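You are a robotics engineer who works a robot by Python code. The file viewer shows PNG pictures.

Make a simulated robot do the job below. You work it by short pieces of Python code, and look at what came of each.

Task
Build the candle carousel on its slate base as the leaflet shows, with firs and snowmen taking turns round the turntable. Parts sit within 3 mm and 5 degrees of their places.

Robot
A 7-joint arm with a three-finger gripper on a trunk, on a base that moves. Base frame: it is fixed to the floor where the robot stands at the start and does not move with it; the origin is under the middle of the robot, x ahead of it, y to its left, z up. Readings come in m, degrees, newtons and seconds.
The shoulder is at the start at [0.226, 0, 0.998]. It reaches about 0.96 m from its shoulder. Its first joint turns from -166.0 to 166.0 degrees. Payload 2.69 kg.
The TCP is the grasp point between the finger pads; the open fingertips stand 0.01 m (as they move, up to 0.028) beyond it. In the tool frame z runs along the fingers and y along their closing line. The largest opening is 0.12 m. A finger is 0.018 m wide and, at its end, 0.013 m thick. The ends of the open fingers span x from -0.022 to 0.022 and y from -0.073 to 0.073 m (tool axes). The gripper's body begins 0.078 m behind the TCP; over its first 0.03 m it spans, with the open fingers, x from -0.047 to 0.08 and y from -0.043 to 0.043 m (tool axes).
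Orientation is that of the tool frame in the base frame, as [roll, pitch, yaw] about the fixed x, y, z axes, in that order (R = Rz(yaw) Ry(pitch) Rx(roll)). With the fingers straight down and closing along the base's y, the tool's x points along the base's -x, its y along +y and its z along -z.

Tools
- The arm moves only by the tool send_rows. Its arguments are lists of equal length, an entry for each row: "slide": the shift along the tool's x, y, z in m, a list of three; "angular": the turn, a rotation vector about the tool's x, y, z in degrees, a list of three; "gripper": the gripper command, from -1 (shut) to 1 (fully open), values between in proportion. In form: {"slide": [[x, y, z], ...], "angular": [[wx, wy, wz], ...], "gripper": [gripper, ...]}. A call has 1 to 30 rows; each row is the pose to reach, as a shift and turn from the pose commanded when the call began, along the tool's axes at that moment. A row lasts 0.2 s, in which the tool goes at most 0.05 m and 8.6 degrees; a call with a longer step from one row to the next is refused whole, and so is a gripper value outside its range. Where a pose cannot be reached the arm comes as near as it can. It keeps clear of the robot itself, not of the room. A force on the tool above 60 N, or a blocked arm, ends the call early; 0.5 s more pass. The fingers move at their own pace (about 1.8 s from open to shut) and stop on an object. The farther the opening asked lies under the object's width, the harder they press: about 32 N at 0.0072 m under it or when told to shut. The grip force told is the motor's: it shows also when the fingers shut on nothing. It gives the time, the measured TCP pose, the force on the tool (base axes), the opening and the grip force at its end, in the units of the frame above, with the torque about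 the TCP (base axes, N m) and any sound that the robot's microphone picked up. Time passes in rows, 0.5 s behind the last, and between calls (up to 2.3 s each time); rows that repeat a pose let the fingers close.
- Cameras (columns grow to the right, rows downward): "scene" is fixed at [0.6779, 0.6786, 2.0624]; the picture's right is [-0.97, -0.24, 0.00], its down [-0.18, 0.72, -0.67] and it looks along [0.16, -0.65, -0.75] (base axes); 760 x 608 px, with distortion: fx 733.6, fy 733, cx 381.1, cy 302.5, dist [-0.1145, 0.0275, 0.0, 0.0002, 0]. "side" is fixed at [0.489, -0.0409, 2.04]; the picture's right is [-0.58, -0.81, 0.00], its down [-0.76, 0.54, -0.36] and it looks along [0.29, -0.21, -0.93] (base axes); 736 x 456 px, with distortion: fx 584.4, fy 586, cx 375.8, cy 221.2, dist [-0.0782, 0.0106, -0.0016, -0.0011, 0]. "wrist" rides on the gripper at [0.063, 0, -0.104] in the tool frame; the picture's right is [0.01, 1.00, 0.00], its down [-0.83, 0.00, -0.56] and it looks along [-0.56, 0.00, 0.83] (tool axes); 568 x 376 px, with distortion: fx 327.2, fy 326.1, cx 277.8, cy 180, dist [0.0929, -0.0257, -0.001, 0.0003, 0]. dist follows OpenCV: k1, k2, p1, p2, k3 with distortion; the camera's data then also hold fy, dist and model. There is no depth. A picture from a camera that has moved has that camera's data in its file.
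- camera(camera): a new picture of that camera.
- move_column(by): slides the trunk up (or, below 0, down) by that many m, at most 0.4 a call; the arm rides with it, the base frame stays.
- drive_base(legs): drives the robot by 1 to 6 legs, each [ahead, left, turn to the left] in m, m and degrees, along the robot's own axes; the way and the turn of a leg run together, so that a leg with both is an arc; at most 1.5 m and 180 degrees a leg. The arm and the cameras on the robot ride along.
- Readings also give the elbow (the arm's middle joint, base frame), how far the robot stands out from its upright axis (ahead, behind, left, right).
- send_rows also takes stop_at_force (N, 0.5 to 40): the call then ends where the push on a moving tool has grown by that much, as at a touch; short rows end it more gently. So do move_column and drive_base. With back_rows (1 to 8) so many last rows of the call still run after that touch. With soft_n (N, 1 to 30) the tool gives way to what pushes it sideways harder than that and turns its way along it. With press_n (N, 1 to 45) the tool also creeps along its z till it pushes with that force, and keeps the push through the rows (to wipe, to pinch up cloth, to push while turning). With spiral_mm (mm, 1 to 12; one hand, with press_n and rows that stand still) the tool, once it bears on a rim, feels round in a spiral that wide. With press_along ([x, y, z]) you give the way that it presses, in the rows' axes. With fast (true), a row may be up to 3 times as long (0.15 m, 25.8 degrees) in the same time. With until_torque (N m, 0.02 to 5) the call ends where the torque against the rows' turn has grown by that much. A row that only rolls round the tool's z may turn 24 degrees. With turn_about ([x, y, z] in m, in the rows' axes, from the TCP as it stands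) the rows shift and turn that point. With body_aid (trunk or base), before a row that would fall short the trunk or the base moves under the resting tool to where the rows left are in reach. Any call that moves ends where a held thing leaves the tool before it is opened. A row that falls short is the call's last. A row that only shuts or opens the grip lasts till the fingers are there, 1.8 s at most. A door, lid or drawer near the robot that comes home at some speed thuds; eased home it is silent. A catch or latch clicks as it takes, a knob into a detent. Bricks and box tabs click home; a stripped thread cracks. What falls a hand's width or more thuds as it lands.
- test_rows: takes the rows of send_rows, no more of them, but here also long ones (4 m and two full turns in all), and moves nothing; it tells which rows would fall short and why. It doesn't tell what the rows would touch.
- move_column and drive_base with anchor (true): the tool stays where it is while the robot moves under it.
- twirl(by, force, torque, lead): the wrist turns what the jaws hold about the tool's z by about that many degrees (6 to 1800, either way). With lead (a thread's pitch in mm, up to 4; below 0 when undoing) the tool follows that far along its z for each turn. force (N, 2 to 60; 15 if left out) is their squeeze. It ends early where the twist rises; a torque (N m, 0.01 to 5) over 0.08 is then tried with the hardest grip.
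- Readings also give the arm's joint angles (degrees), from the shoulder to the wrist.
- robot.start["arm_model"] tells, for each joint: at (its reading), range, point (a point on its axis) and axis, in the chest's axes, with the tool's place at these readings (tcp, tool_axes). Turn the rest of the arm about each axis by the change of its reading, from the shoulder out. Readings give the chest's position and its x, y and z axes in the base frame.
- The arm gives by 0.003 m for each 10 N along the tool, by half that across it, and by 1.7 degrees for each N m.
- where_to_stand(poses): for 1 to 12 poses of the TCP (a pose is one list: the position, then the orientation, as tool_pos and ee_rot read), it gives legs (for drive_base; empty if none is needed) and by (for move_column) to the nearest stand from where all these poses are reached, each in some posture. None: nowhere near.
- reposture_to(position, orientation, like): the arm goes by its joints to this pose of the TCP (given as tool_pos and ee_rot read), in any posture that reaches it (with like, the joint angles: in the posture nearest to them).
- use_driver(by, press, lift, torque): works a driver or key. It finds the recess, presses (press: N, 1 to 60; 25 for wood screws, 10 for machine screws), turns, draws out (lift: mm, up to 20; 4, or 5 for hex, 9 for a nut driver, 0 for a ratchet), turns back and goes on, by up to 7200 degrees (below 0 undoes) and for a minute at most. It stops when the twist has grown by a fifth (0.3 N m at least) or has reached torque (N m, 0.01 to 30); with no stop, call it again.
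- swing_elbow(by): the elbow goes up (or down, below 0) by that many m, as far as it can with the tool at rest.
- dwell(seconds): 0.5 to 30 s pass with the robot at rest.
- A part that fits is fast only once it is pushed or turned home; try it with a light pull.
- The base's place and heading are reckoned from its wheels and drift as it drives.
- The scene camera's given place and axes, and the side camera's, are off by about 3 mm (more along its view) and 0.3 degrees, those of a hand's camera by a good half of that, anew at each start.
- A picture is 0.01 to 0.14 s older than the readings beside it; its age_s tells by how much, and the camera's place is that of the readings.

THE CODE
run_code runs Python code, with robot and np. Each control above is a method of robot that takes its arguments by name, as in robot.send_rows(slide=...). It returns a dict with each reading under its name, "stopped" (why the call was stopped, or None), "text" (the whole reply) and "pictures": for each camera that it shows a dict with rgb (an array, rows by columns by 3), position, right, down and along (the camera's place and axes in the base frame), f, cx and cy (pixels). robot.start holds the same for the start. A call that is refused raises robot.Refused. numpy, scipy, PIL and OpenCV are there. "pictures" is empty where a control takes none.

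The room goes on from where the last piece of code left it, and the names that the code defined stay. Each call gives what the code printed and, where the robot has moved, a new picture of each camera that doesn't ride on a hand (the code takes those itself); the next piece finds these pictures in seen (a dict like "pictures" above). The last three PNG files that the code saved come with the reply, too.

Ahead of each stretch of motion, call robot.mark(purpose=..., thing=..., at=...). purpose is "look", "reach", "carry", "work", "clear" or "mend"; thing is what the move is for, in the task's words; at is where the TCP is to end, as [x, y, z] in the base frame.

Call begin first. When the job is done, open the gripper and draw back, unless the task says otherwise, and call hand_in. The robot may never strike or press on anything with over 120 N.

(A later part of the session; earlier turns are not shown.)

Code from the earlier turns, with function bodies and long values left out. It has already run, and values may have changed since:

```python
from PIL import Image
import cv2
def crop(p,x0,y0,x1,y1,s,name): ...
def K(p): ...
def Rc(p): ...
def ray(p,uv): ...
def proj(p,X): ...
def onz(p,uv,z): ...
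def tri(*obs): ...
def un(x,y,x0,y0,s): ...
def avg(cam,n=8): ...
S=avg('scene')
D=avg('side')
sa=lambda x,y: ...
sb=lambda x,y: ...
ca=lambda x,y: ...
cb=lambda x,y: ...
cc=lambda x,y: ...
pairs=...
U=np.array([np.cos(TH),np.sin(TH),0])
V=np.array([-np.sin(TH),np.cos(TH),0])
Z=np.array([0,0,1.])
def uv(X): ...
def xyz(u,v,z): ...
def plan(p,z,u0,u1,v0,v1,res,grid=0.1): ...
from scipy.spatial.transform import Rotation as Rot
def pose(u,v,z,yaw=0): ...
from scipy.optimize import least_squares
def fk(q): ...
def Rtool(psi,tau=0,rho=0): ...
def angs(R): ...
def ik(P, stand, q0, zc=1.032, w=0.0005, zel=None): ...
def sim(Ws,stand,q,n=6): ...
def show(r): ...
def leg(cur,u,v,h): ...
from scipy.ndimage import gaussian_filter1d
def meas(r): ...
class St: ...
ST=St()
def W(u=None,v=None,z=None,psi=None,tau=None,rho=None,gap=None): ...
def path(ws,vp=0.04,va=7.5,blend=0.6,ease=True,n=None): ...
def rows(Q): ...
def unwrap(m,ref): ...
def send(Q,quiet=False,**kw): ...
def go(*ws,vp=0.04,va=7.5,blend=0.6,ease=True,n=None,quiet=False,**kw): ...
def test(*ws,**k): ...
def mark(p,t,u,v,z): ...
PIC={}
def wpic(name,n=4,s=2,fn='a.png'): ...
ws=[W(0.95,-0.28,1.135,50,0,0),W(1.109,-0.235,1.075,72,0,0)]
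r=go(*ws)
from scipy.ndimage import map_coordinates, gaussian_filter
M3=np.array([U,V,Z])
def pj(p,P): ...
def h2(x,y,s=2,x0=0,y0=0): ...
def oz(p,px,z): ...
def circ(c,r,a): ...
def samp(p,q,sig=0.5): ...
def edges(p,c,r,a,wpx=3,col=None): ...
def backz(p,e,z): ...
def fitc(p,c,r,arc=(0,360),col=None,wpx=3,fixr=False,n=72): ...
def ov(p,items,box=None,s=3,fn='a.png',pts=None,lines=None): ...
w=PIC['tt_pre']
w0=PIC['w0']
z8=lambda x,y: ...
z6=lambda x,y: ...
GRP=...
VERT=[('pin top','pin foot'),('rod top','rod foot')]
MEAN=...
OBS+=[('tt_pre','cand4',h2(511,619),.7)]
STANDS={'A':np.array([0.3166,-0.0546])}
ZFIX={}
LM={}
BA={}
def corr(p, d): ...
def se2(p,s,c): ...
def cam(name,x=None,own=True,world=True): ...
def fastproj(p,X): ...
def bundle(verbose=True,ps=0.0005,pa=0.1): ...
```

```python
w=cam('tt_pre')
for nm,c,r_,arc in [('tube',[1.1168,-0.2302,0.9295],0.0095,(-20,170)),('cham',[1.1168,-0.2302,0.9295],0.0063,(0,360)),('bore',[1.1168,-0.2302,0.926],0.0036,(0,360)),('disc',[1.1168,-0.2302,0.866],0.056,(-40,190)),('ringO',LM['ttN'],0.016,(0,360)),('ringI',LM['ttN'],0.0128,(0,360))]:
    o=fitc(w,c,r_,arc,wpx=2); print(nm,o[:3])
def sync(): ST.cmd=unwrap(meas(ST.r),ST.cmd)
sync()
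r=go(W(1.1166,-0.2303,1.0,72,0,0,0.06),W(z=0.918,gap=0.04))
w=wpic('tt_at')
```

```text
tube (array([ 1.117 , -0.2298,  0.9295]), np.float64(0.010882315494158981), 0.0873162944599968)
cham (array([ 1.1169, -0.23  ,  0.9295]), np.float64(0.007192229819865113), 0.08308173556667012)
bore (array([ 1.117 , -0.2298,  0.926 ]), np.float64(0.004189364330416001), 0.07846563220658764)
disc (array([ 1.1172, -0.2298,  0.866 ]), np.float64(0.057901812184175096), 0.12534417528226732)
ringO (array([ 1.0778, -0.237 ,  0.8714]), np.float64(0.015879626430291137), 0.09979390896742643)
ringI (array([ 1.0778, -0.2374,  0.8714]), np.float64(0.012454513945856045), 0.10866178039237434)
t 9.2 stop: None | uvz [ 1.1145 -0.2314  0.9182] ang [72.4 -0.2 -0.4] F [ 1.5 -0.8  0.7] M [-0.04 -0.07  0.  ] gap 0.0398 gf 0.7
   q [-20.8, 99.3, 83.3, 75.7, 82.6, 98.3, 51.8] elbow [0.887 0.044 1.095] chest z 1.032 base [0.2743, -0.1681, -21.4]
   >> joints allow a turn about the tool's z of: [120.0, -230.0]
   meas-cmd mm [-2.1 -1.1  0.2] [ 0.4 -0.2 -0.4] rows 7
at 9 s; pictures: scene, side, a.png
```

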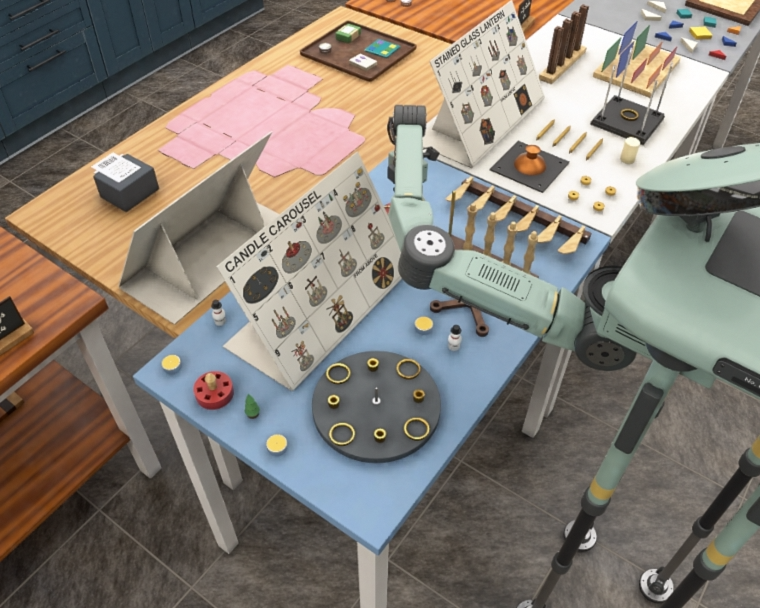

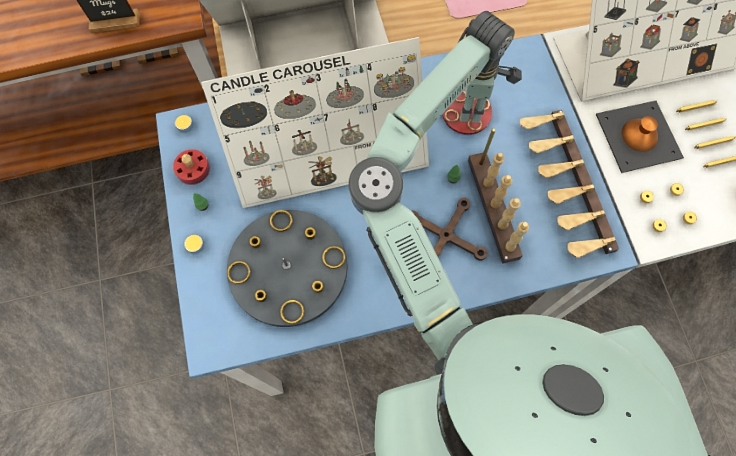

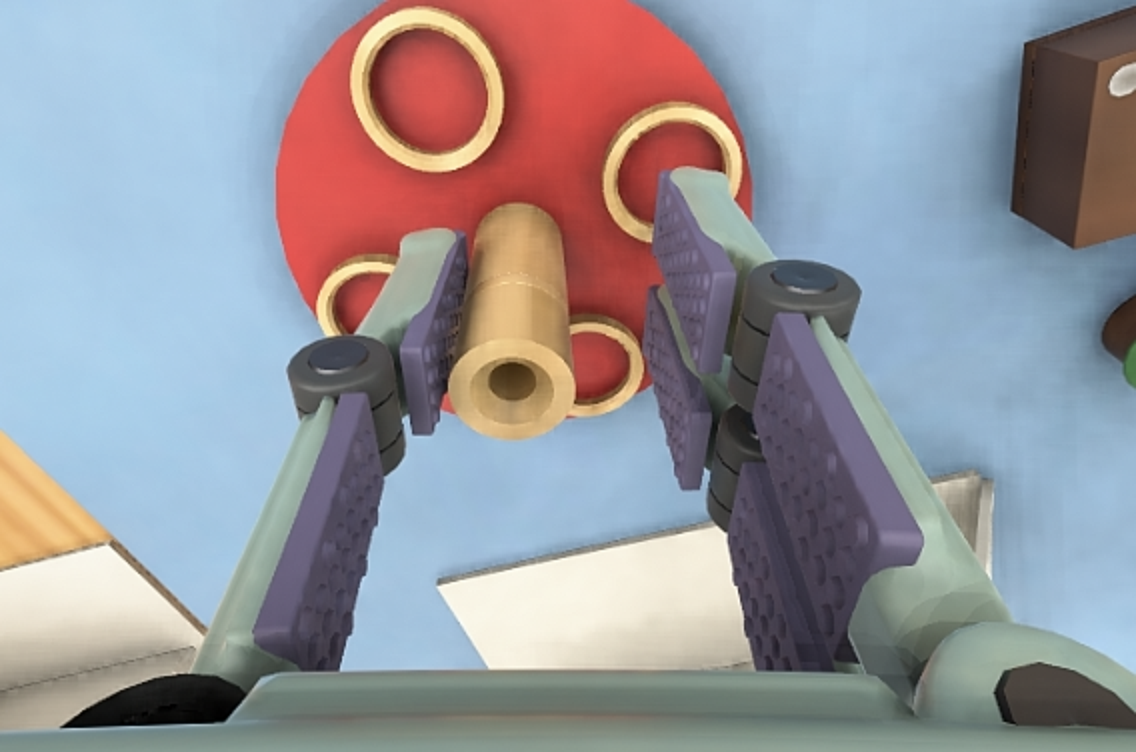

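```python
PIC['tt_at']['stand']='A'
w=cam('tt_at')
print(uv(w['position']), uv(ST.r['tool_pos']))
c0=oz(w,h2(511,388),0.9295); print(c0)
for nm,c,r_,arc in [('tube',c0,0.0109,(0,360)),('cham',c0,0.0072,(0,360)),('ringR',oz(w,h2(427,89),0.8714),0.0159,(0,360)),('ringRi',oz(w,h2(427,89),0.8714),0.0125,(0,360))]:
    o=fitc(w,c,r_,arc,wpx=3); print(nm,o[:3])
print('dot',oz(w,h2(1125,78),0.8831),'plate',oz(w,h2(438,580),0.8619),oz(cam('tt_pre'),h2(471,361),0.8619))
for n in('tt_pre','tt_at'):
    p=PIC[n]; m=p['meas']; Rt=Rtool(*m[3:]); print(n,Rt.T@(p['position']-xyz(*m[:3])),(Rc(p)@Rt).round(4).tolist(),p['age_s'])
for l in ST.log: print(l)
for q in ([-14.7, 111.5, 77.0, 60.7, 76.6, 111.2, 57.3],ST.r['joint angles']):
    p,R_,pts=fk(q); Rb=np.array(ST.r['chest axes']).T; print(uv(Rb@p+ST.r['chest position']),angs(Rb@R_))
ov(w,[(LM['tt top'],0.0109),(LM['ttR'],0.0159),(LM['ttN'],0.0159),(LM['ttL'],0.0159),(LM['ttF'],0.0159)],s=2,pts=[LM['rackdot2'],LM['leafBR']])
```

```text
[ 1.0973 -0.2917  1.0217] [ 1.1145 -0.2314  0.9182]
[ 1.1254 -0.23    0.9295]
tube (array([ 1.1255, -0.2293,  0.9295]), np.float64(0.011088226797967286), 0.09443619986711053)
cham (array([ 1.1255, -0.2292,  0.9295]), np.float64(0.007317104435444262), 0.08292484463011829)
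ringR (array([ 1.1339, -0.2697,  0.8714]), np.float64(0.01611072673895055), 0.09829298149548367)
ringRi (array([ 1.1336, -0.2699,  0.8714]), np.float64(0.012569466521691112), 0.09238314714730099)
dot [ 1.0044 -0.233   0.8831] plate [ 1.2016 -0.1091  0.8619] [ 1.2024 -0.1076  0.8619]
tt_pre [ 0.0635 -0.0005 -0.1038] [[0.0068, 1.0, 0.0013], [-0.8309, 0.0063, -0.5564], [-0.5564, 0.0027, 0.8309]] 0.087
tt_at [ 0.0628 -0.0022 -0.103 ] [[0.0034, 1.0, -0.0014], [-0.8306, 0.0021, -0.5569], [-0.5569, 0.003, 0.8306]] 0.083
(array([ 1.109, -0.235,  1.075, 72.   ,  0.   ,  0.   ,  0.12 ]), array([ 1.1089, -0.234 ,  1.0735, 71.7   ,  0.1   , -0.    ]), None)
(array([ 1.1166, -0.2303,  0.918 , 72.    ,  0.    ,  0.    ,  0.04  ]), array([ 1.1145, -0.2314,  0.9182, 72.4   , -0.2   , -0.4   ]), None)
[ 1.1091 -0.2341  1.0744] [71.8016  0.0533 -0.0872]
[ 1.1157 -0.2313  0.9184] [72.2814 -0.2107 -0.3916]
at 9 s; pictures: a.png
```

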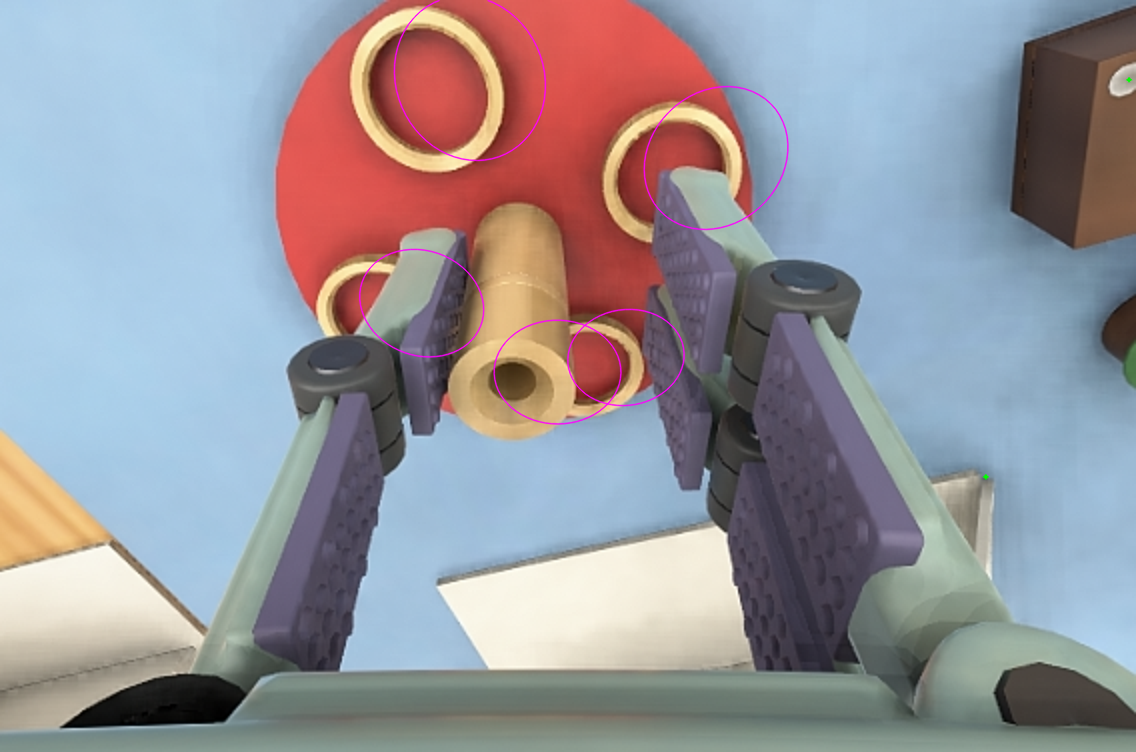

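```python
MP=np.array([0.063,0,-0.104]); MR=np.array([[0.0051,1,0],[-0.8310,0.0042,-0.5562],[-0.5562,0.0028,0.8310]]); _u,_s,_v=np.linalg.svd(MR); MR=_u@_v
def camtool(p):
    Rt=Rc(p).T@MR; return np.r_[uv(np.array(p['position'])-Rt@MP),angs(Rt)]
def fktool(r):
    p,R_,pts=fk(r['joint angles']); Rb=np.array(r['chest axes']).T; return np.r_[uv(Rb@p+r['chest position']),angs(Rb@R_)]
print(camtool(PIC['tt_pre']),camtool(PIC['tt_at']),camtool(PIC['w0']),PIC['w0']['meas'])
ct=camtool(PIC['tt_at']); d=np.array([1.1255,-0.2293])-ct[:2]; print(d)
ST.cmd=ct.copy()
r=go(W(1.1255,-0.2293,0.917,72,0,0,0.034),n=3)
r=go(W(gap=0.0),n=1)
w=wpic('tt_grip'); PIC['tt_grip']['stand']='A'; print(camtool(w),fktool(r))
```

```text
[ 1.1092 -0.2346  1.0733 71.7964  0.1096 -0.0742] [ 1.1166 -0.2318  0.9172 72.3048 -0.1557 -0.3215] [ 0.5907 -0.3686  1.1529 -0.0086  0.003   0.0341] [ 0.5906 -0.3687  1.1528  0.     -0.     -0.    ]
[0.0089 0.0025]
t 10.5 stop: None | uvz [ 1.1241 -0.2295  0.9182] ang [72.2 -0.   0.2] F [-0.4 -0.1 -1. ] M [-0.04 -0.05 -0.01] gap 0.0338 gf 0.0
   q [-19.5, 99.5, 83.7, 72.5, 82.7, 99.0, 53.8] elbow [0.885 0.035 1.097] chest z 1.0321 base [0.2744, -0.1681, -21.4]
   >> joints allow a turn about the tool's z of: [110.0, -230.0]
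   meas-cmd mm [-1.4 -0.2  1.2] [ 0.2 -0.   0.2] rows 3
t 11.4 stop: None | uvz [ 1.1242 -0.2295  0.9182] ang [72.2 -0.   0.2] F [ 0.1  0.2 -0.7] M [-0.01 -0.02  0.  ] gap 0.0206 gf 31.6
   q [-19.5, 99.5, 83.7, 72.5, 82.7, 98.9, 53.9] elbow [0.887 0.034 1.096] chest z 1.0321 base [0.2744, -0.1681, -21.4]
   >> mean force: [-0.04, 0.25, -0.07]
   >> joints allow a turn about the tool's z of: [110.0, -230.0]
   meas-cmd mm [-1.3 -0.2  1.2] [ 0.2 -0.   0.2] rows 1
[ 1.1257 -0.2304  0.9194 72.1216  0.0533  0.1802] [ 1.1256 -0.2298  0.9194 72.0996  0.0311  0.1149]
at 11 s; pictures: scene, side, a.png
```

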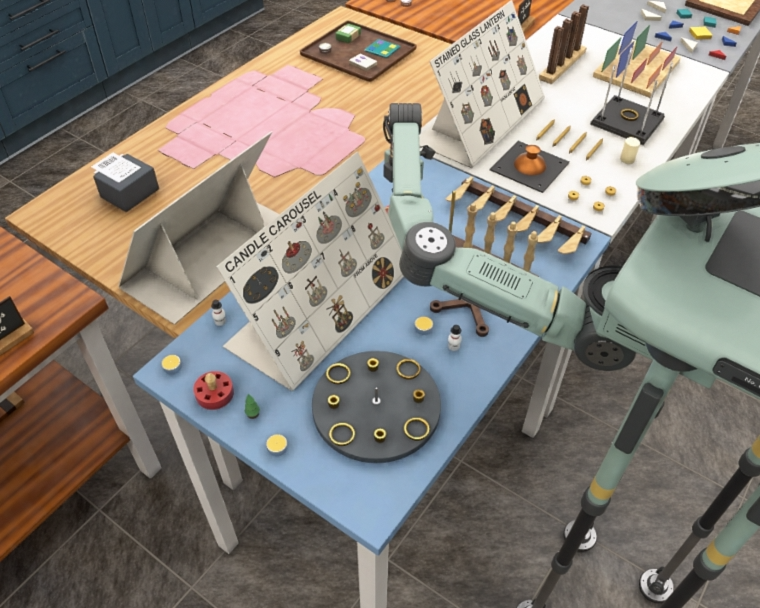

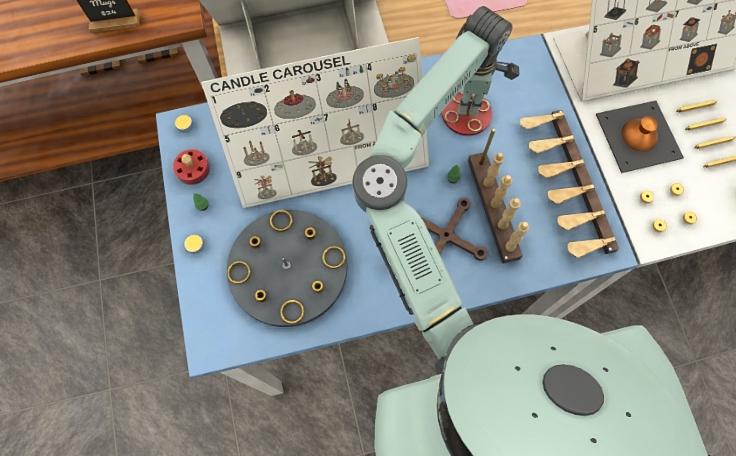

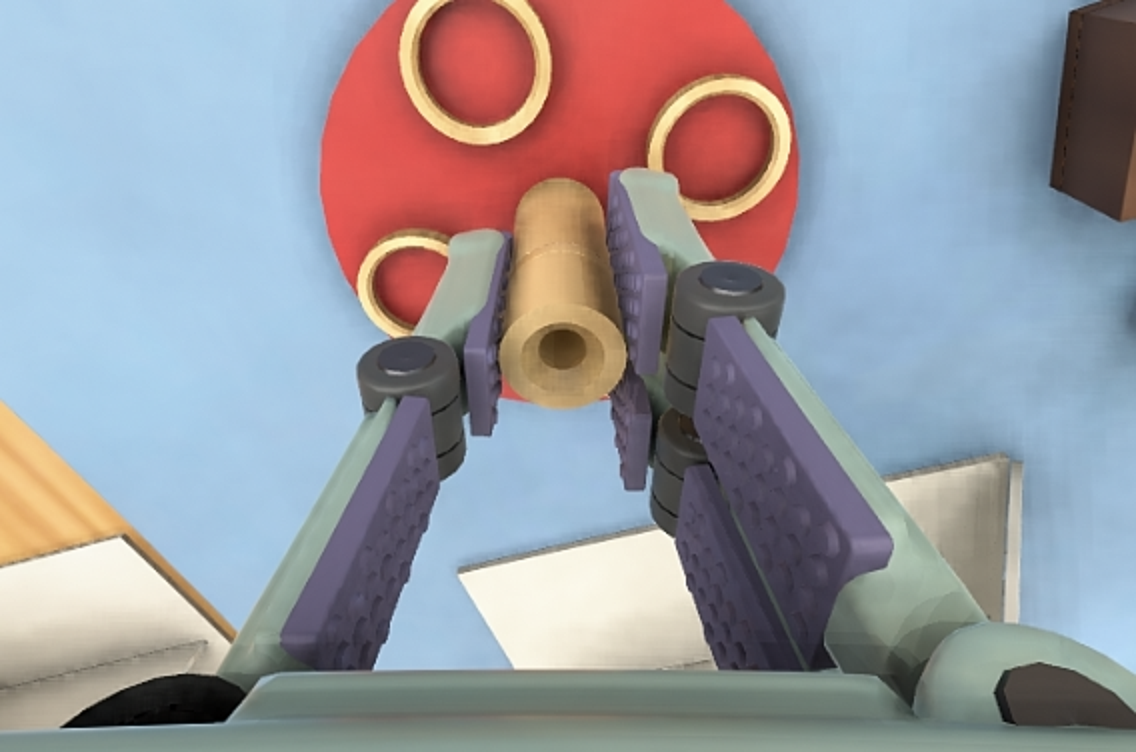

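```python
w=cam('tt_grip'); ct=camtool(PIC['tt_grip'])
o=fitc(w,oz(w,h2(562,357),0.9305),0.0109); print('tube',o[:3]); tube=o[0]
rR=fitc(w,oz(w,h2(476,63),0.8722),0.0159)[0]; rN=fitc(w,oz(w,h2(720,147),0.8722),0.0159,arc=(120,380))[0]
dd=fitc(w,[tube[0],tube[1],0.8665],0.058,col=(-1,0,1),arc=(0,360));print('disc',dd[:3])
print(rR,rN,np.degrees(np.arctan2(*(rR-dd[0])[1::-1])),np.degrees(np.arctan2(*(rN-dd[0])[1::-1])))
def intool(P,t): return Rtool(*t[3:6]).T@(xyz(*P)-xyz(*t[:3]))
print('tube in tool',intool(tube,ct),'disc',intool(dd[0],ct))
ST.cmd=np.r_[ct[:3],72.1,0,0.1]
ws=[W(z=1.00),W(1.105,-0.235,1.11),W(1.0,-0.17,1.115,68),W(0.87,0.15,1.06,60),W(0.8543,0.2412,1.005,58,0,0)]
test(*ws)
```

```text
tube (array([ 1.1244, -0.2312,  0.9305]), np.float64(0.010901711732169545), 0.04135888951587244)
disc (array([ 1.1248, -0.2302,  0.8665]), np.float64(0.05832523179798095), 0.089118271943283)
[ 1.1307 -0.2703  0.8722] [ 1.085  -0.2365  0.8722] -81.68248841279225 -170.989242105054
tube in tool [ 0.0012  0.001  -0.0111] disc [0.0002 0.0007 0.0529]
every row is in reach
at 11 s; pictures: scene, side
```

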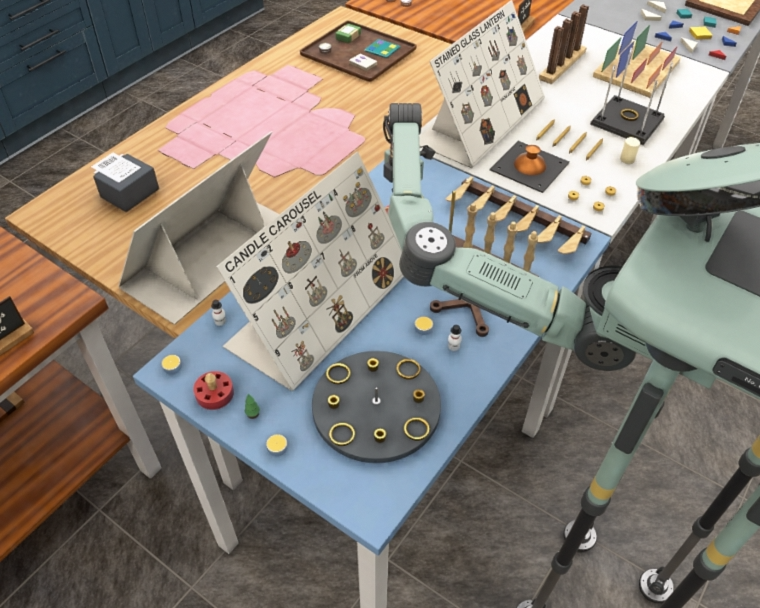

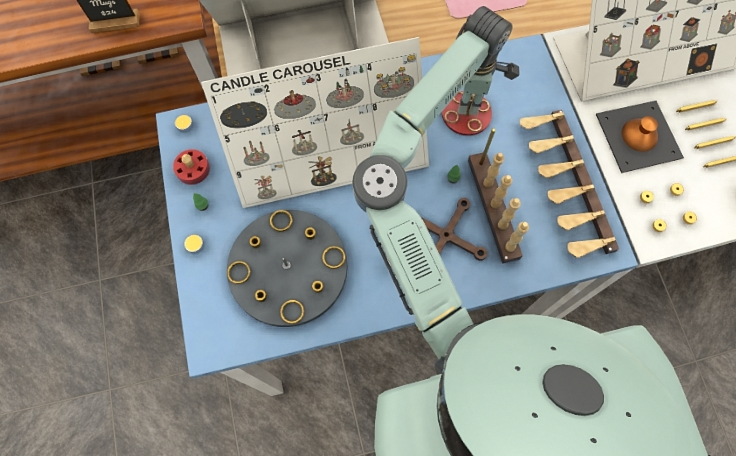

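```python
mark('carry','turntable',0.8543,0.2412,0.942)
ws=[W(z=1.00),W(1.105,-0.235,1.112),W(1.0,-0.17,1.118,68),W(0.87,0.15,1.06,61),W(0.8543,0.2412,1.005,59.6,0,0)]
r=go(*ws,vp=0.035)
def look(name,stand,**k):
    p=wpic(name,**k); p['stand']=stand; p['ct']=unwrap(camtool(p),ST.cmd); p['fk']=unwrap(fktool(ST.r),ST.cmd)
    print('  cam-cmd',((p['ct']-ST.cmd)[:3]*1000).round(1),(p['ct']-ST.cmd)[3:].round(2),' fk-cmd',((p['fk']-ST.cmd)[:3]*1000).round(1)); return p
w=look('tt_over','A')
```

```text
t 16.7 stop: None | uvz [0.854  0.2431 1.0059] ang [59.7 -0.2  0.5] F [-0.3  0.1 -1.4] M [ 0.01 -0.01  0.  ] gap 0.0206 gf 31.6
   q [-100.8, 107.1, 69.7, 108.6, 66.8, 103.2, 107.0] elbow [0.512 0.291 1.147] chest z 1.0313 base [0.2743, -0.1681, -21.4]
   >> joints allow a turn about the tool's z of: [70.0, -30.0]
   meas-cmd mm [-0.3  1.9  0.9] [ 0.1 -0.2  0.5] rows 24
  cam-cmd [1.8 1.  2.9] [ 0.02 -0.1   0.44]  fk-cmd [0.8 2.  1.3]
at 17 s; pictures: scene, side, a.png
```

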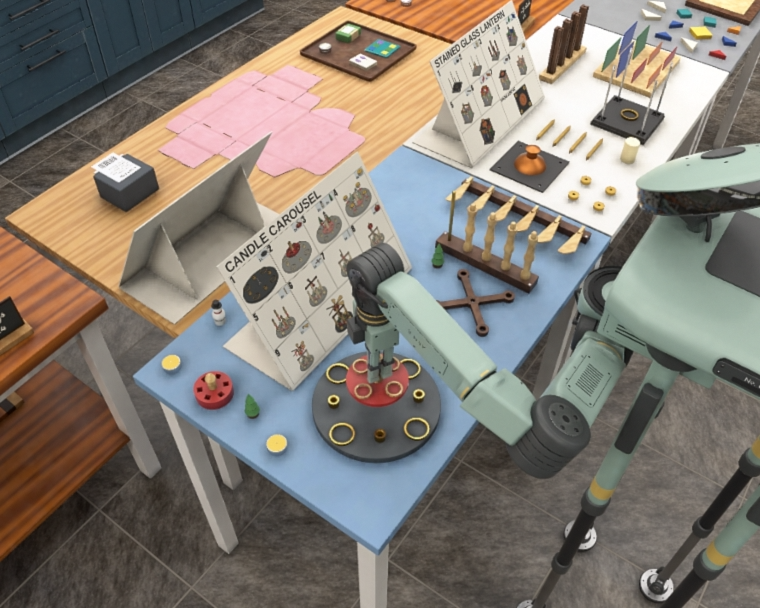

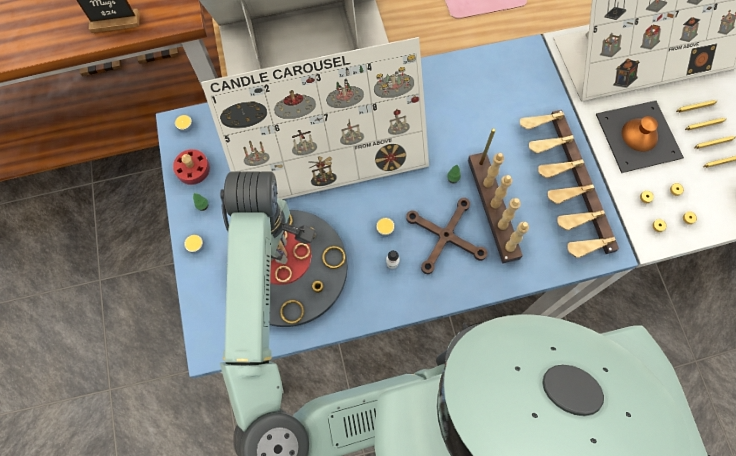

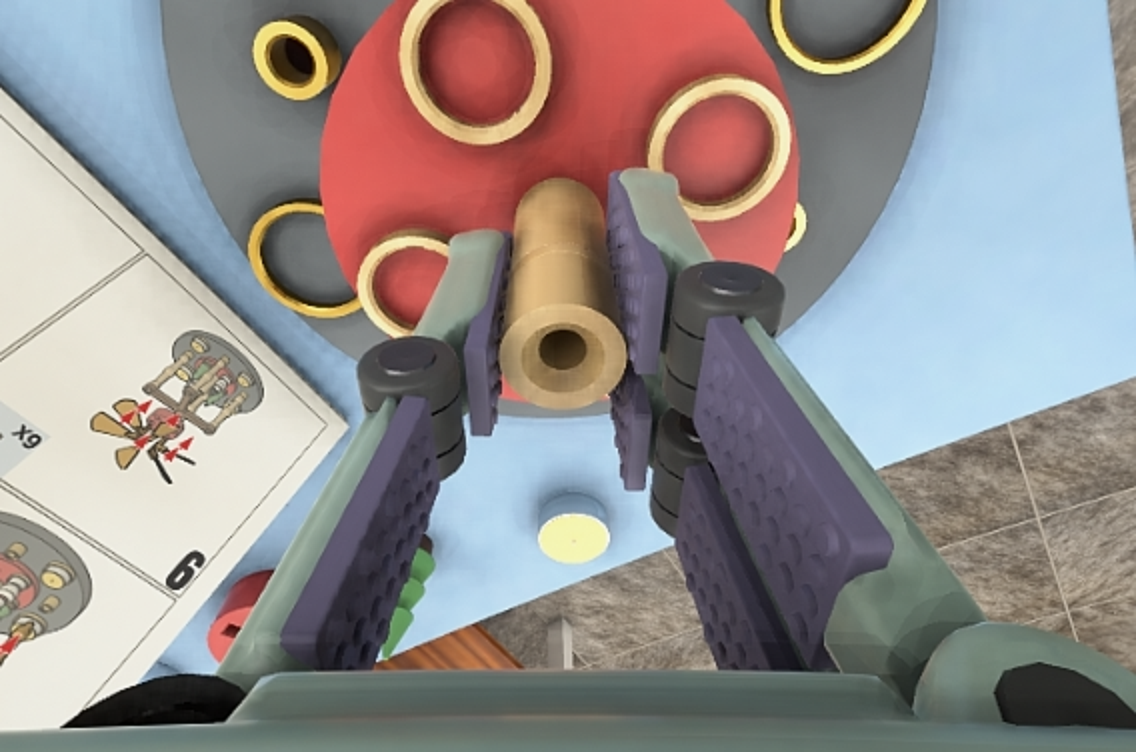

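```python
w=cam('tt_over')
def away(p,c): o=uv(p['position']); return np.degrees(np.arctan2(c[1]-o[1],c[0]-o[0]))
ov(w,[(LM[k],0.0235) for k in GRP['ring']]+[(LM[k],0.011) for k in GRP['sock']]+[(LM['cand2'],0.019),([*LM['pin foot'][:2],0.877],0.125)],box=(70,0,480,290),s=3,pts=[LM['leafBL']])
crop(w,110,0,200,170,7,'b.png')
```

```text
at 17 s; pictures: a.png, b.png
```

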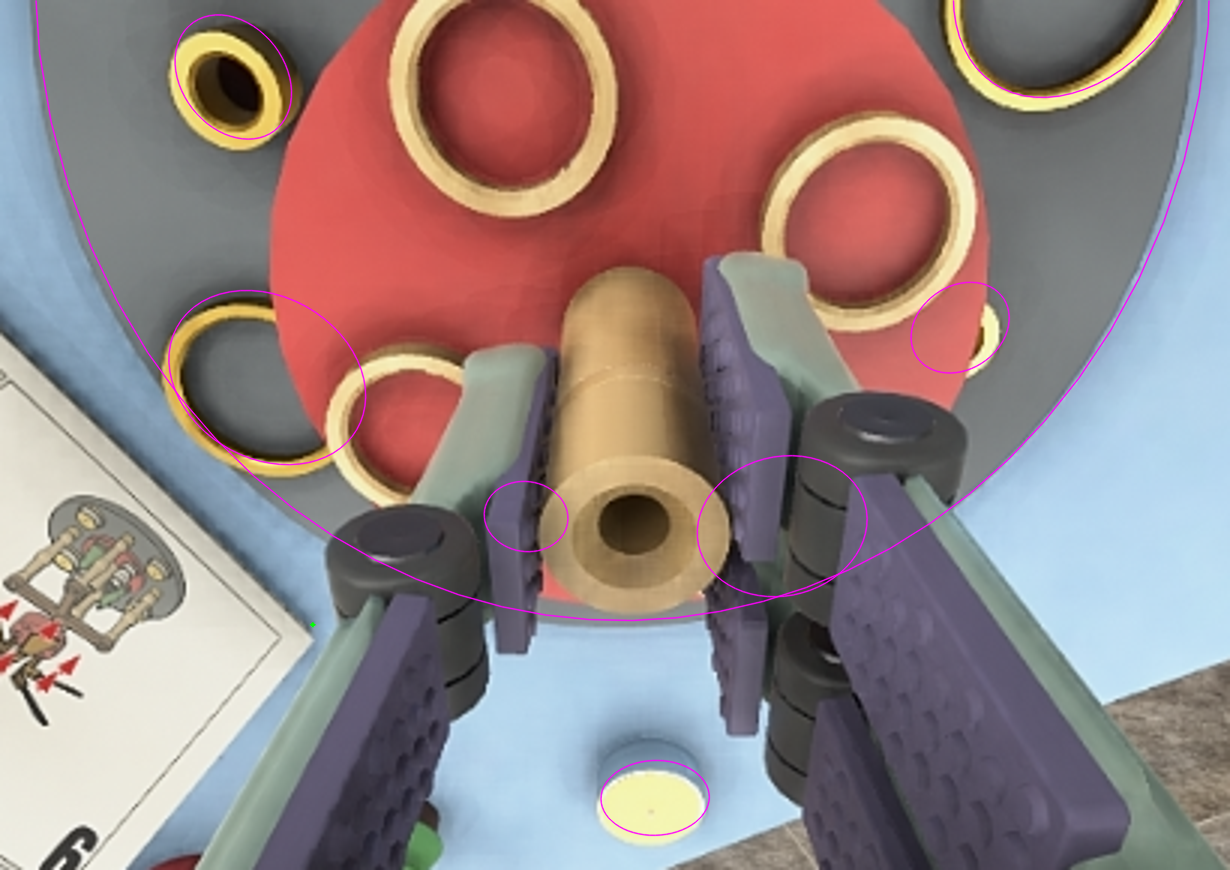

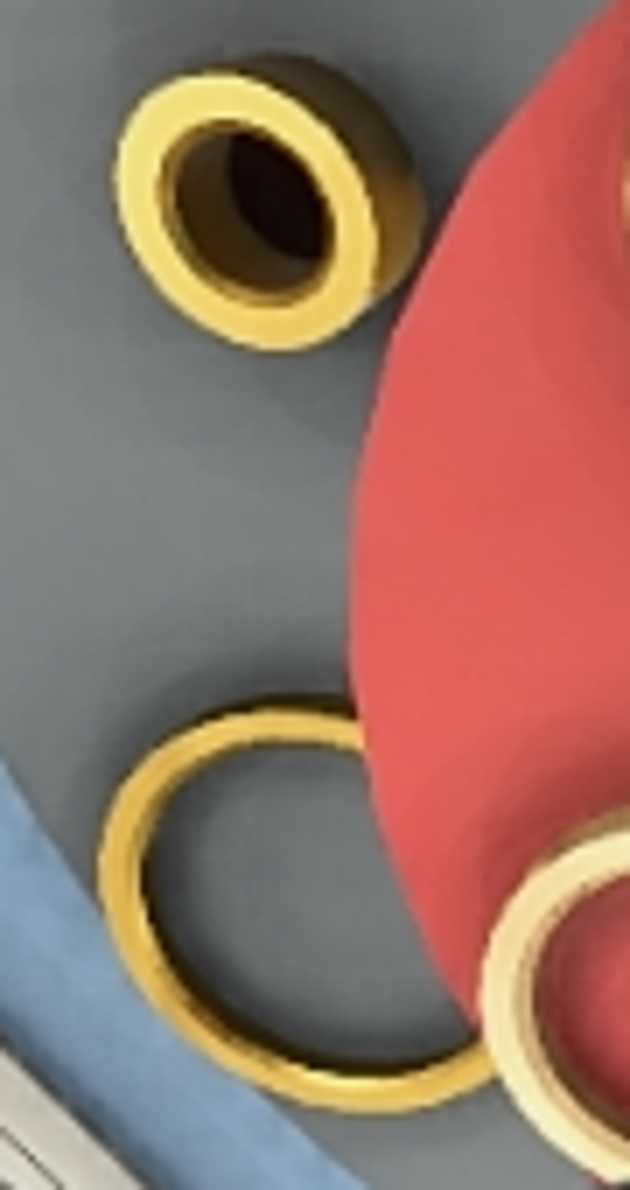

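```python
YEL=(-1,-1,0.6)
def addobs(name,lm,P,sg=0.35):
    global OBS
    OBS=[o for o in OBS if not(o[0]==name and o[1]==lm)]+[(name,lm,tuple(pj(cam(name),P)[0]),sg)]
w=cam('tt_over'); sh=np.array([0.0025,0.002,0]); its=[]
for lm,r_,arc,fx in [('sockAB',0.0108,(0,360),False),('ringA',0.0235,(-150,40),False),('ringC',0.0235,(60,170),True),('cand2',0.019,(0,360),False)]:
    o=fitc(w,LM[lm]+sh,r_,arc,col=YEL if lm!='cand2' else (-1,-1,0),fixr=fx); print(lm,o[:3],(o[0]-LM[lm])*1000); addobs('tt_over',lm,o[0],0.5 if fx else 0.35); its.append(o[:2])
o=fitc(w,LM['sockAB']+sh,0.0068,col=(1,1,0)); print('sock hole',o[:3])
o=fitc(w,[0.857,0.243,0.877],0.125,(-60,180),col=(0,0,1)); print('base',o[:3]); its.append(o[:2])
OBS+=[('tt_over','leafBL',un(313,632,70,0,3),1.0)]
OBS+=[('tt_at','rackdot2',h2(1126,78),1.2),('tt_at','plate',h2(438,580),.6),('tt_pre','plate',h2(471,361),.6),('tt_grip','plate',h2(458,572),.6)]
bundle()
for l in ['pin top','pin foot']+GRP['ring']+GRP['sock']+['tablecorner','cand2']: print(l,LM[l])
ov(cam('tt_over'),[(LM[k],0.0235) for k in GRP['ring']]+[(LM[k],0.011) for k in GRP['sock']]+[(LM['cand2'],0.019)],box=(70,0,480,290),s=3,pts=[LM['leafBL']])
w=cam('tt_over'); z=PIC['tt_over']['ct'][2]-0.0529
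dd=fitc(w,[0.856,0.242,z],0.058,col=(-1,1,1),arc=(-90,210));print('disc',dd[:3]); o=fitc(w,oz(w,h2(562,357),z+0.064),0.0109); print('tube',o[:3])
```

```text
sockAB (array([0.9117, 0.1807, 0.8929]), np.float64(0.010620802867325094), 0.06821157289309959) [3.052  1.1123 0.    ]
ringA (array([0.9572, 0.2364, 0.8823]), np.float64(0.023455303522897934), 0.07969154422695669) [3.9199 1.8204 0.    ]
ringC (array([0.7575, 0.2494, 0.8823]), 0.0235, 0.07518413033414523) [2.2711 1.6585 0.    ]
cand2 (array([0.9525, 0.4288, 0.8745]), np.float64(0.01917495272878484), 0.17129716314125998) [3.6992 3.4426 0.    ]
sock hole (array([0.9117, 0.1806, 0.8929]), np.float64(0.0072268389231593755), 0.07112700597512213)
base (array([0.8572, 0.2426, 0.877 ]), np.float64(0.12508271261223625), 0.09474398282613428)
mount [-0.2 -0.8 -0.5] [ 0.03  0.   -0.19]
sfix [5.5 0.1] 0.2 []
cD [ 0.4 -0.1  1.4] [ 0.14 -0.01 -0.11]
cS [-0.5 -0.2 -1.4] [0.16 0.   0.27]
ctt_at [-0.1  0.3 -0.2] [ 0.06  0.02 -0.01]
ctt_grip [ 0.1 -0.3  0.1] [-0.06 -0.02 -0.  ]
ctt_over [ 0.1 -0.2  0. ] [-0.05  0.   -0.04]
ctt_pre [-0.2  0.2 -0. ] [ 0.04  0.03 -0.01]
cw0 [ 0.1 -0.  -0. ] [ 0.03 -0.03 -0.01]
D rms 0.16 worst corner3 [-0.1 -0.7]
S rms 0.21 worst corner3 [0.6 0.6]
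tt_at rms 0.20 worst plate [-0.2  0.3]
tt_grip rms 0.24 worst plate [ 0.1 -0.3]
tt_over rms 0.27 worst leafBL [-0.8  0.2]
tt_pre rms 0.17 worst ttR [ 0.1 -0.5]
w0 rms 0.29 worst ttR [0.7 0.1]
pin top [0.8559 0.2418 0.9237]
pin foot [0.8559 0.2418 0.8807]
ringA [0.9552 0.2349 0.8832]
ringB [0.8488 0.1432 0.8832]
ringC [0.7569 0.2487 0.8832]
ringD [0.8629 0.3404 0.8832]
sockAB [0.91   0.1798 0.8936]
sockBC [0.7939 0.188  0.8936]
sockCD [0.8021 0.3037 0.8936]
sockDA [0.9177 0.2955 0.8936]
tablecorner [0.6808 0.4745 0.859 ]
cand2 [0.951  0.4258 0.8757]
disc (array([0.8539, 0.2419, 0.955 ]), np.float64(0.058148392929285024), 0.20045495210829073)
tube (array([0.8538, 0.2408, 1.019 ]), np.float64(0.010845565016620248), 0.049171677900129024)
at 17 s; pictures: a.png
```

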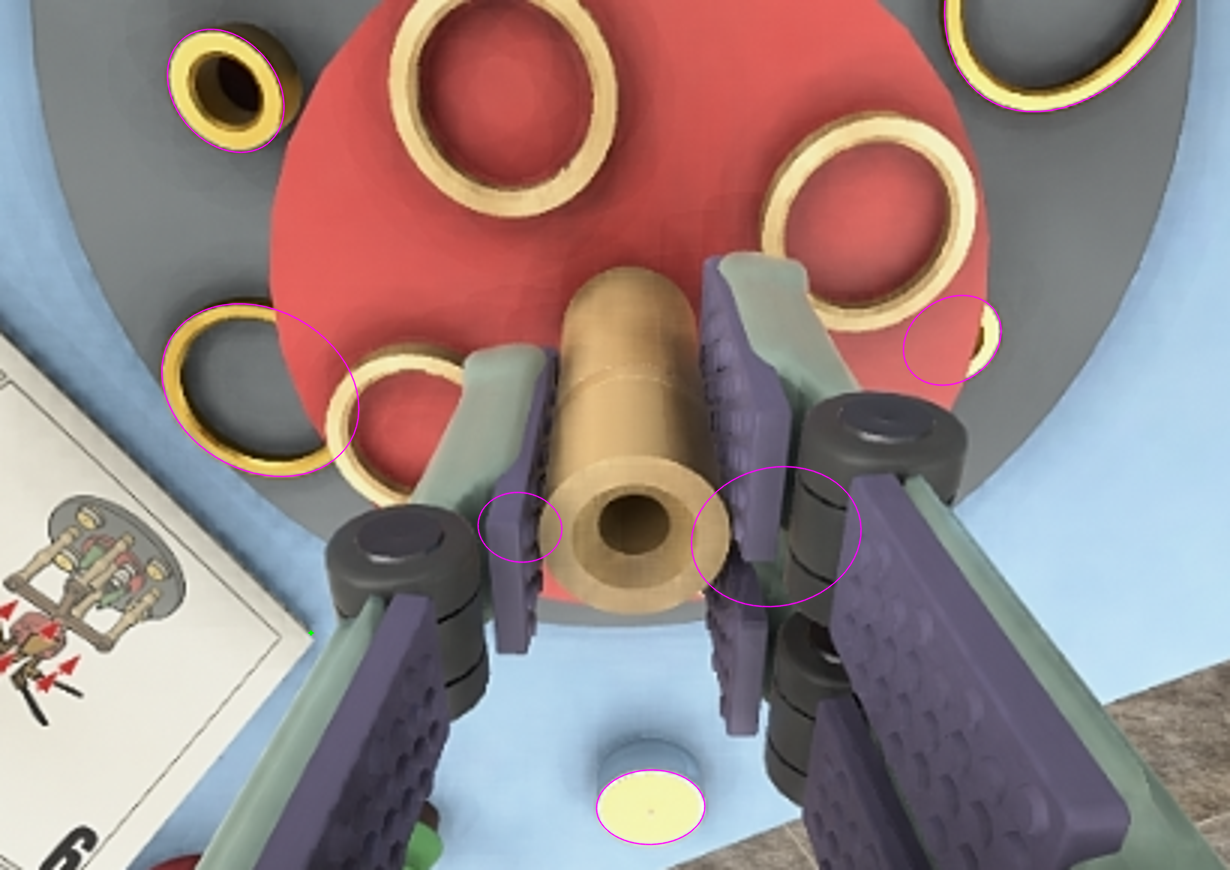

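```python
c=ST.cmd.copy()
r=go(W(c[0]+0.002,c[1]-0.0001,c[2]-0.014,rho=-0.2),W(z=0.931),vp=0.006,blend=0,ease=False,stop_at_force=6)
w=look('tt_down','A')
```

```text
t 20.3 stop: stopped in row 13: the force on the tool changed by as much as was asked; the commanded pose now lies on the row's line, as far along as the tool got | uvz [0.8563 0.2438 0.9382] ang [59.7 -0.  -0. ] F [-2.7 -2.5  1. ] M [-0.01 -0.01  0.  ] gap 0.0206 gf 31.5
   q [-101.6, 101.8, 75.7, 113.7, 73.2, 98.1, 105.7] elbow [0.505 0.301 1.112] chest z 1.0314 base [0.2743, -0.1681, -21.4]
   >> joints allow a turn about the tool's z of: [70.0, -80.0]
   >> stopped in row 13: the force on the tool changed by as much as was asked; the commanded pose now lies on the row's line, as far along as the tool got
   meas-cmd mm [0.  2.7 7.2] [ 0.1 -0.   0.2] rows 13
  cam-cmd [1.8 0.8 0.8] [-0.12 -0.1   0.08]  fk-cmd [-0.  -0.   0.2]
at 20 s; pictures: scene, side, a.png
```

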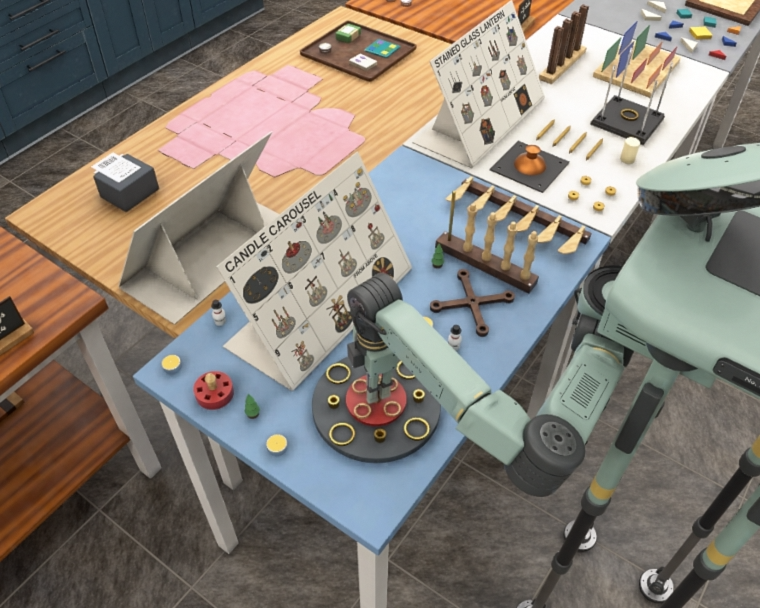

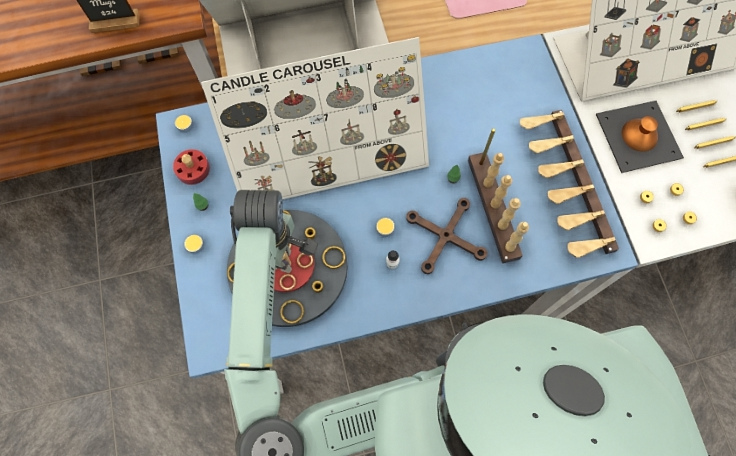

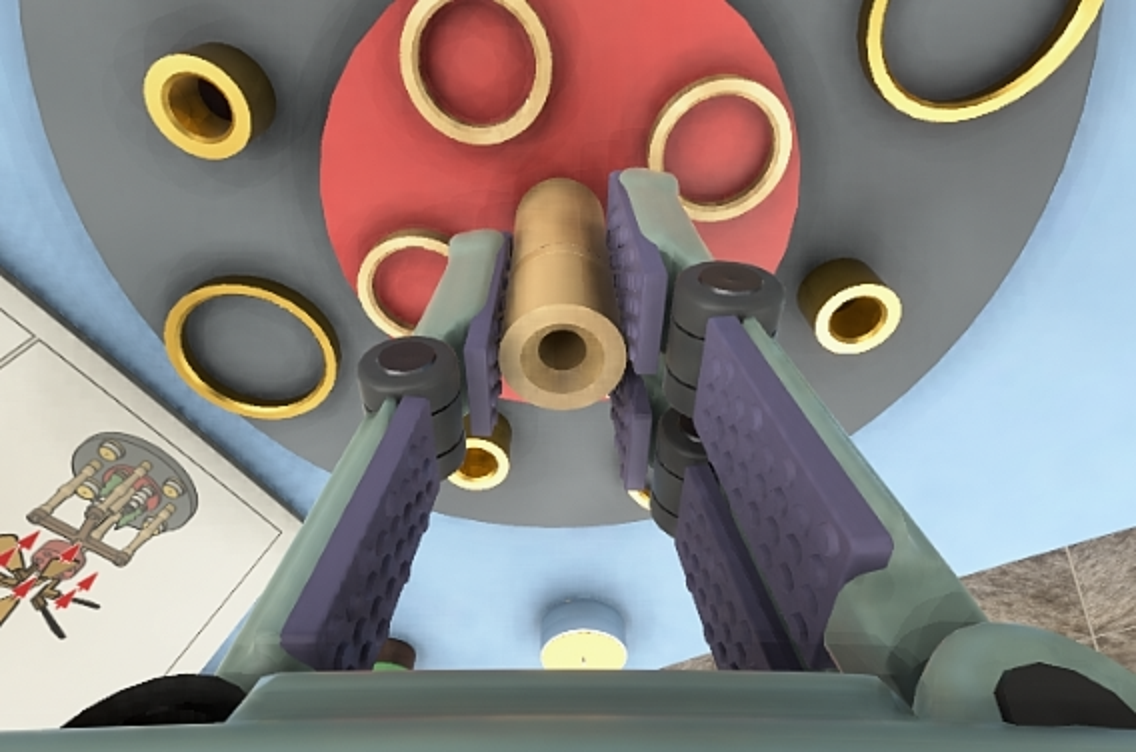

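```python
def send(Q,quiet=False,**kw):
    for i in range(0,len(Q),30):
        q=Q[i:i+30]; c0=ST.cmd.copy(); r=robot.send_rows(**rows(q),**kw); ST.r=r
        m=unwrap(meas(r),q[-1]); ST.gap=q[-1][6]
        if r['stopped'] and "row's line" in r['stopped']:
            PP=np.r_[[c0],q[:,:6]]; tt=np.linspace(0,len(q),len(q)*50+1); F=np.array([np.interp(tt,np.arange(len(PP)),PP[:,j]) for j in range(6)]).T
            k=np.linalg.norm(F[:,:3]-m[:3],axis=1).argmin(); ST.cmd=F[k]; ST.gap=q[min(int(tt[k]),len(q)-1)][6]
        elif r['stopped'] or 'press_n' in kw or 'soft_n' in kw: ST.cmd=m.copy()
        else: ST.cmd=q[-1][:6].copy()
        ST.log.append((q[-1].copy(),m,r['stopped'],r['joint angles']))
        if not quiet or r['stopped']: show(r); print('   meas-cmd mm',((m-ST.cmd)[:3]*1000).round(1),(m-ST.cmd)[3:].round(2),'rows',len(q))
        if r['stopped']: break
    return r
def show(r):
    p=uv(r['tool_pos']); a=angs(Rot.from_euler('xyz',r['ee_rot'],degrees=True).as_matrix()); F=uv(r['contact_force'])
    print('t',r['clock'],'| uvz',p.round(4),'ang',a.round(1),'F',F.round(1),'M',uv(r['moment']).round(2),'gap',r['finger_gap'],'gf',r['grip_force'])
    print('   q',r['joint angles'],'elbow',uv(r['elbow']).round(3))
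    known=('clock','tool_pos','ee_rot','contact_force','moment','finger_gap','grip_force','joint angles','elbow','trunk travel','robot x','stands out','chest')
    for l in r['text'].split('\n'):
        if not l.startswith(known): print('   >>',l[:260])
ST.cmd=np.array([0.8563,0.2411,0.9382,59.6,0,-0.2])
r=go(W(z=0.9345),W(z=0.9345),n=3,blend=0,ease=False)
w=cam('tt_down')
for lm,r_,arc,fx in [('sockAB',0.0106,(0,360),False),('sockCD',0.0106,(0,360),False),('ringA',0.0235,(0,360),False),('ringC',0.0235,(60,170),True)]:
    o=fitc(w,LM[lm],r_,arc,col=YEL,fixr=fx); print(lm,o[:3],(o[0]-LM[lm])*1000); addobs('tt_down',lm,o[0],0.6 if fx else 0.35)
z=PIC['tt_down']['ct'][2]-0.0529
print('disc',fitc(w,[0.856,0.242,z],0.058,col=(-1,1,1),arc=(-90,210))[:3])
print(LM['snow1 top'],LM['fir2 top'])
test(W(gap=0.045),W(z=1.0),W(0.8,0.1,1.02,30),W(0.812,0.025,0.985,15,gap=0.07),W(z=0.905))
```

```text
t 21.0 | uvz [0.8562 0.2436 0.9382] ang [59.7  0.1 -0. ] F [-0.7 -0.7 10.7] M [0.06 0.04 0.  ] gap 0.0206 gf 31.2
   q [-101.6, 101.8, 75.7, 113.7, 73.3, 98.0, 105.7] elbow [0.505 0.301 1.112]
   >> joints allow a turn about the tool's z of: [70.0, -90.0]
   meas-cmd mm [-0.1  2.5  3.7] [0.1 0.1 0.2] rows 3
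sockAB (array([0.9091, 0.1819, 0.8936]), np.float64(0.01040071092343963), 0.0492257815896853) [-0.8812  2.0566  0.    ]
sockCD (array([0.8023, 0.3045, 0.8936]), np.float64(0.01047989531561662), 0.0681388420709899) [0.2333 0.8167 0.    ]
ringA (array([0.9539, 0.2364, 0.8832]), np.float64(0.023014796679614494), 0.07739497889599524) [-1.2437  1.5338  0.    ]
ringC (array([0.7577, 0.2497, 0.8832]), 0.0235, 0.06234158133727394) [0.7748 1.0199 0.    ]
disc (array([0.8564, 0.2433, 0.8861]), np.float64(0.0580555933440091), 0.1866628265065201)
[0.8149 0.0252 0.9203] [ 0.9733 -0.1547  0.9252]
every row is in reach
at 21 s; pictures: scene, side
```

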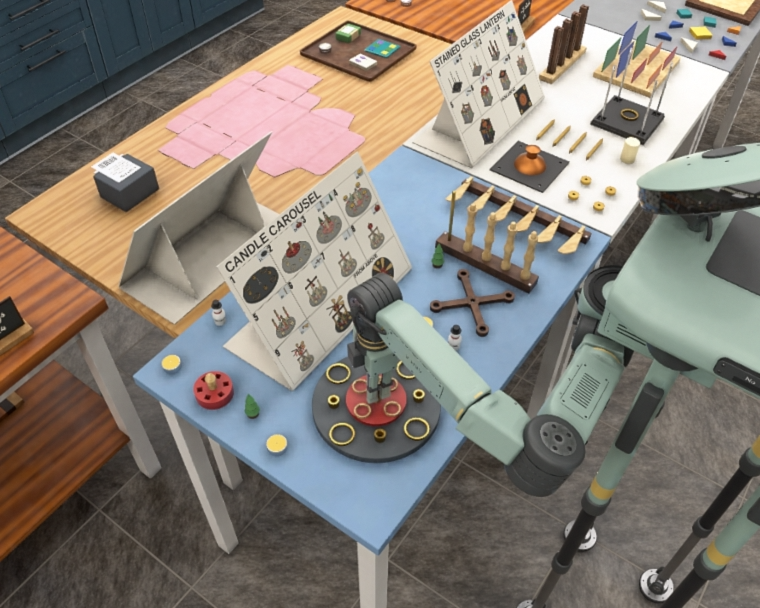

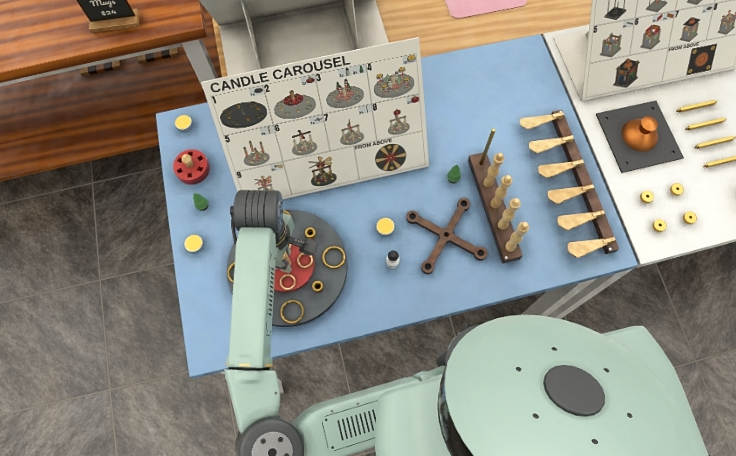

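```python
def release(gap,dz=0.0,n=2):
    c=ST.cmd.copy(); c[2]+=dz; return np.array([np.r_[c,gap]]*n)
def chain(pre,*ws,**k):
    c0,g0=ST.cmd.copy(),ST.gap; ST.cmd=pre[-1,:6].copy(); ST.gap=pre[-1,6]; Q=path(ws,**k); ST.cmd,ST.gap=c0,g0; return np.r_[pre,Q]
mark('clear','turntable',0.856,0.242,1.0)
pre=release(0.05,0.0035,3)
send(chain(pre,W(z=0.995),vp=0.025))
mark('reach','snowman',0.8149,0.0252,0.905)
r=go(W(0.82,0.12,1.005,35,0,0,0.06),W(0.812,0.0245,0.975,15,0,0,0.07),vp=0.035)
w=look('sn1_pre','A')
```

```text
t 22.8 | uvz [0.8553 0.2435 0.995 ] ang [59.6  0.1 -0. ] F [-0.8 -0.1  0.5] M [ 0.01 -0.01  0.  ] gap 0.0499 gf 0.2
   q [-101.0, 105.6, 70.3, 109.8, 68.3, 102.3, 106.6] elbow [0.509 0.294 1.139]
   >> joints allow a turn about the tool's z of: [70.0, -40.0]
   meas-cmd mm [-1.   2.4  0. ] [-0.   0.1  0.2] rows 7
t 25.1 | uvz [0.8116 0.0271 0.9751] ang [15.  -0.2  0.1] F [-0.1  0.6  0.4] M [ 0.02  0.02 -0.01] gap 0.0729 gf 1.0
   q [-89.1, 105.3, 60.5, 136.3, 57.7, 98.1, 111.5] elbow [0.577 0.295 1.144]
   >> joints allow a turn about the tool's z of: [70.0, -30.0]
   meas-cmd mm [-0.4  2.6  0.1] [ 0.  -0.2  0.1] rows 8
  cam-cmd [0.4 2.8 0.1] [-0.04 -0.29  0.06]  fk-cmd [-0.7  1.3  0.6]
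at 25 s; pictures: scene, side, a.png
```

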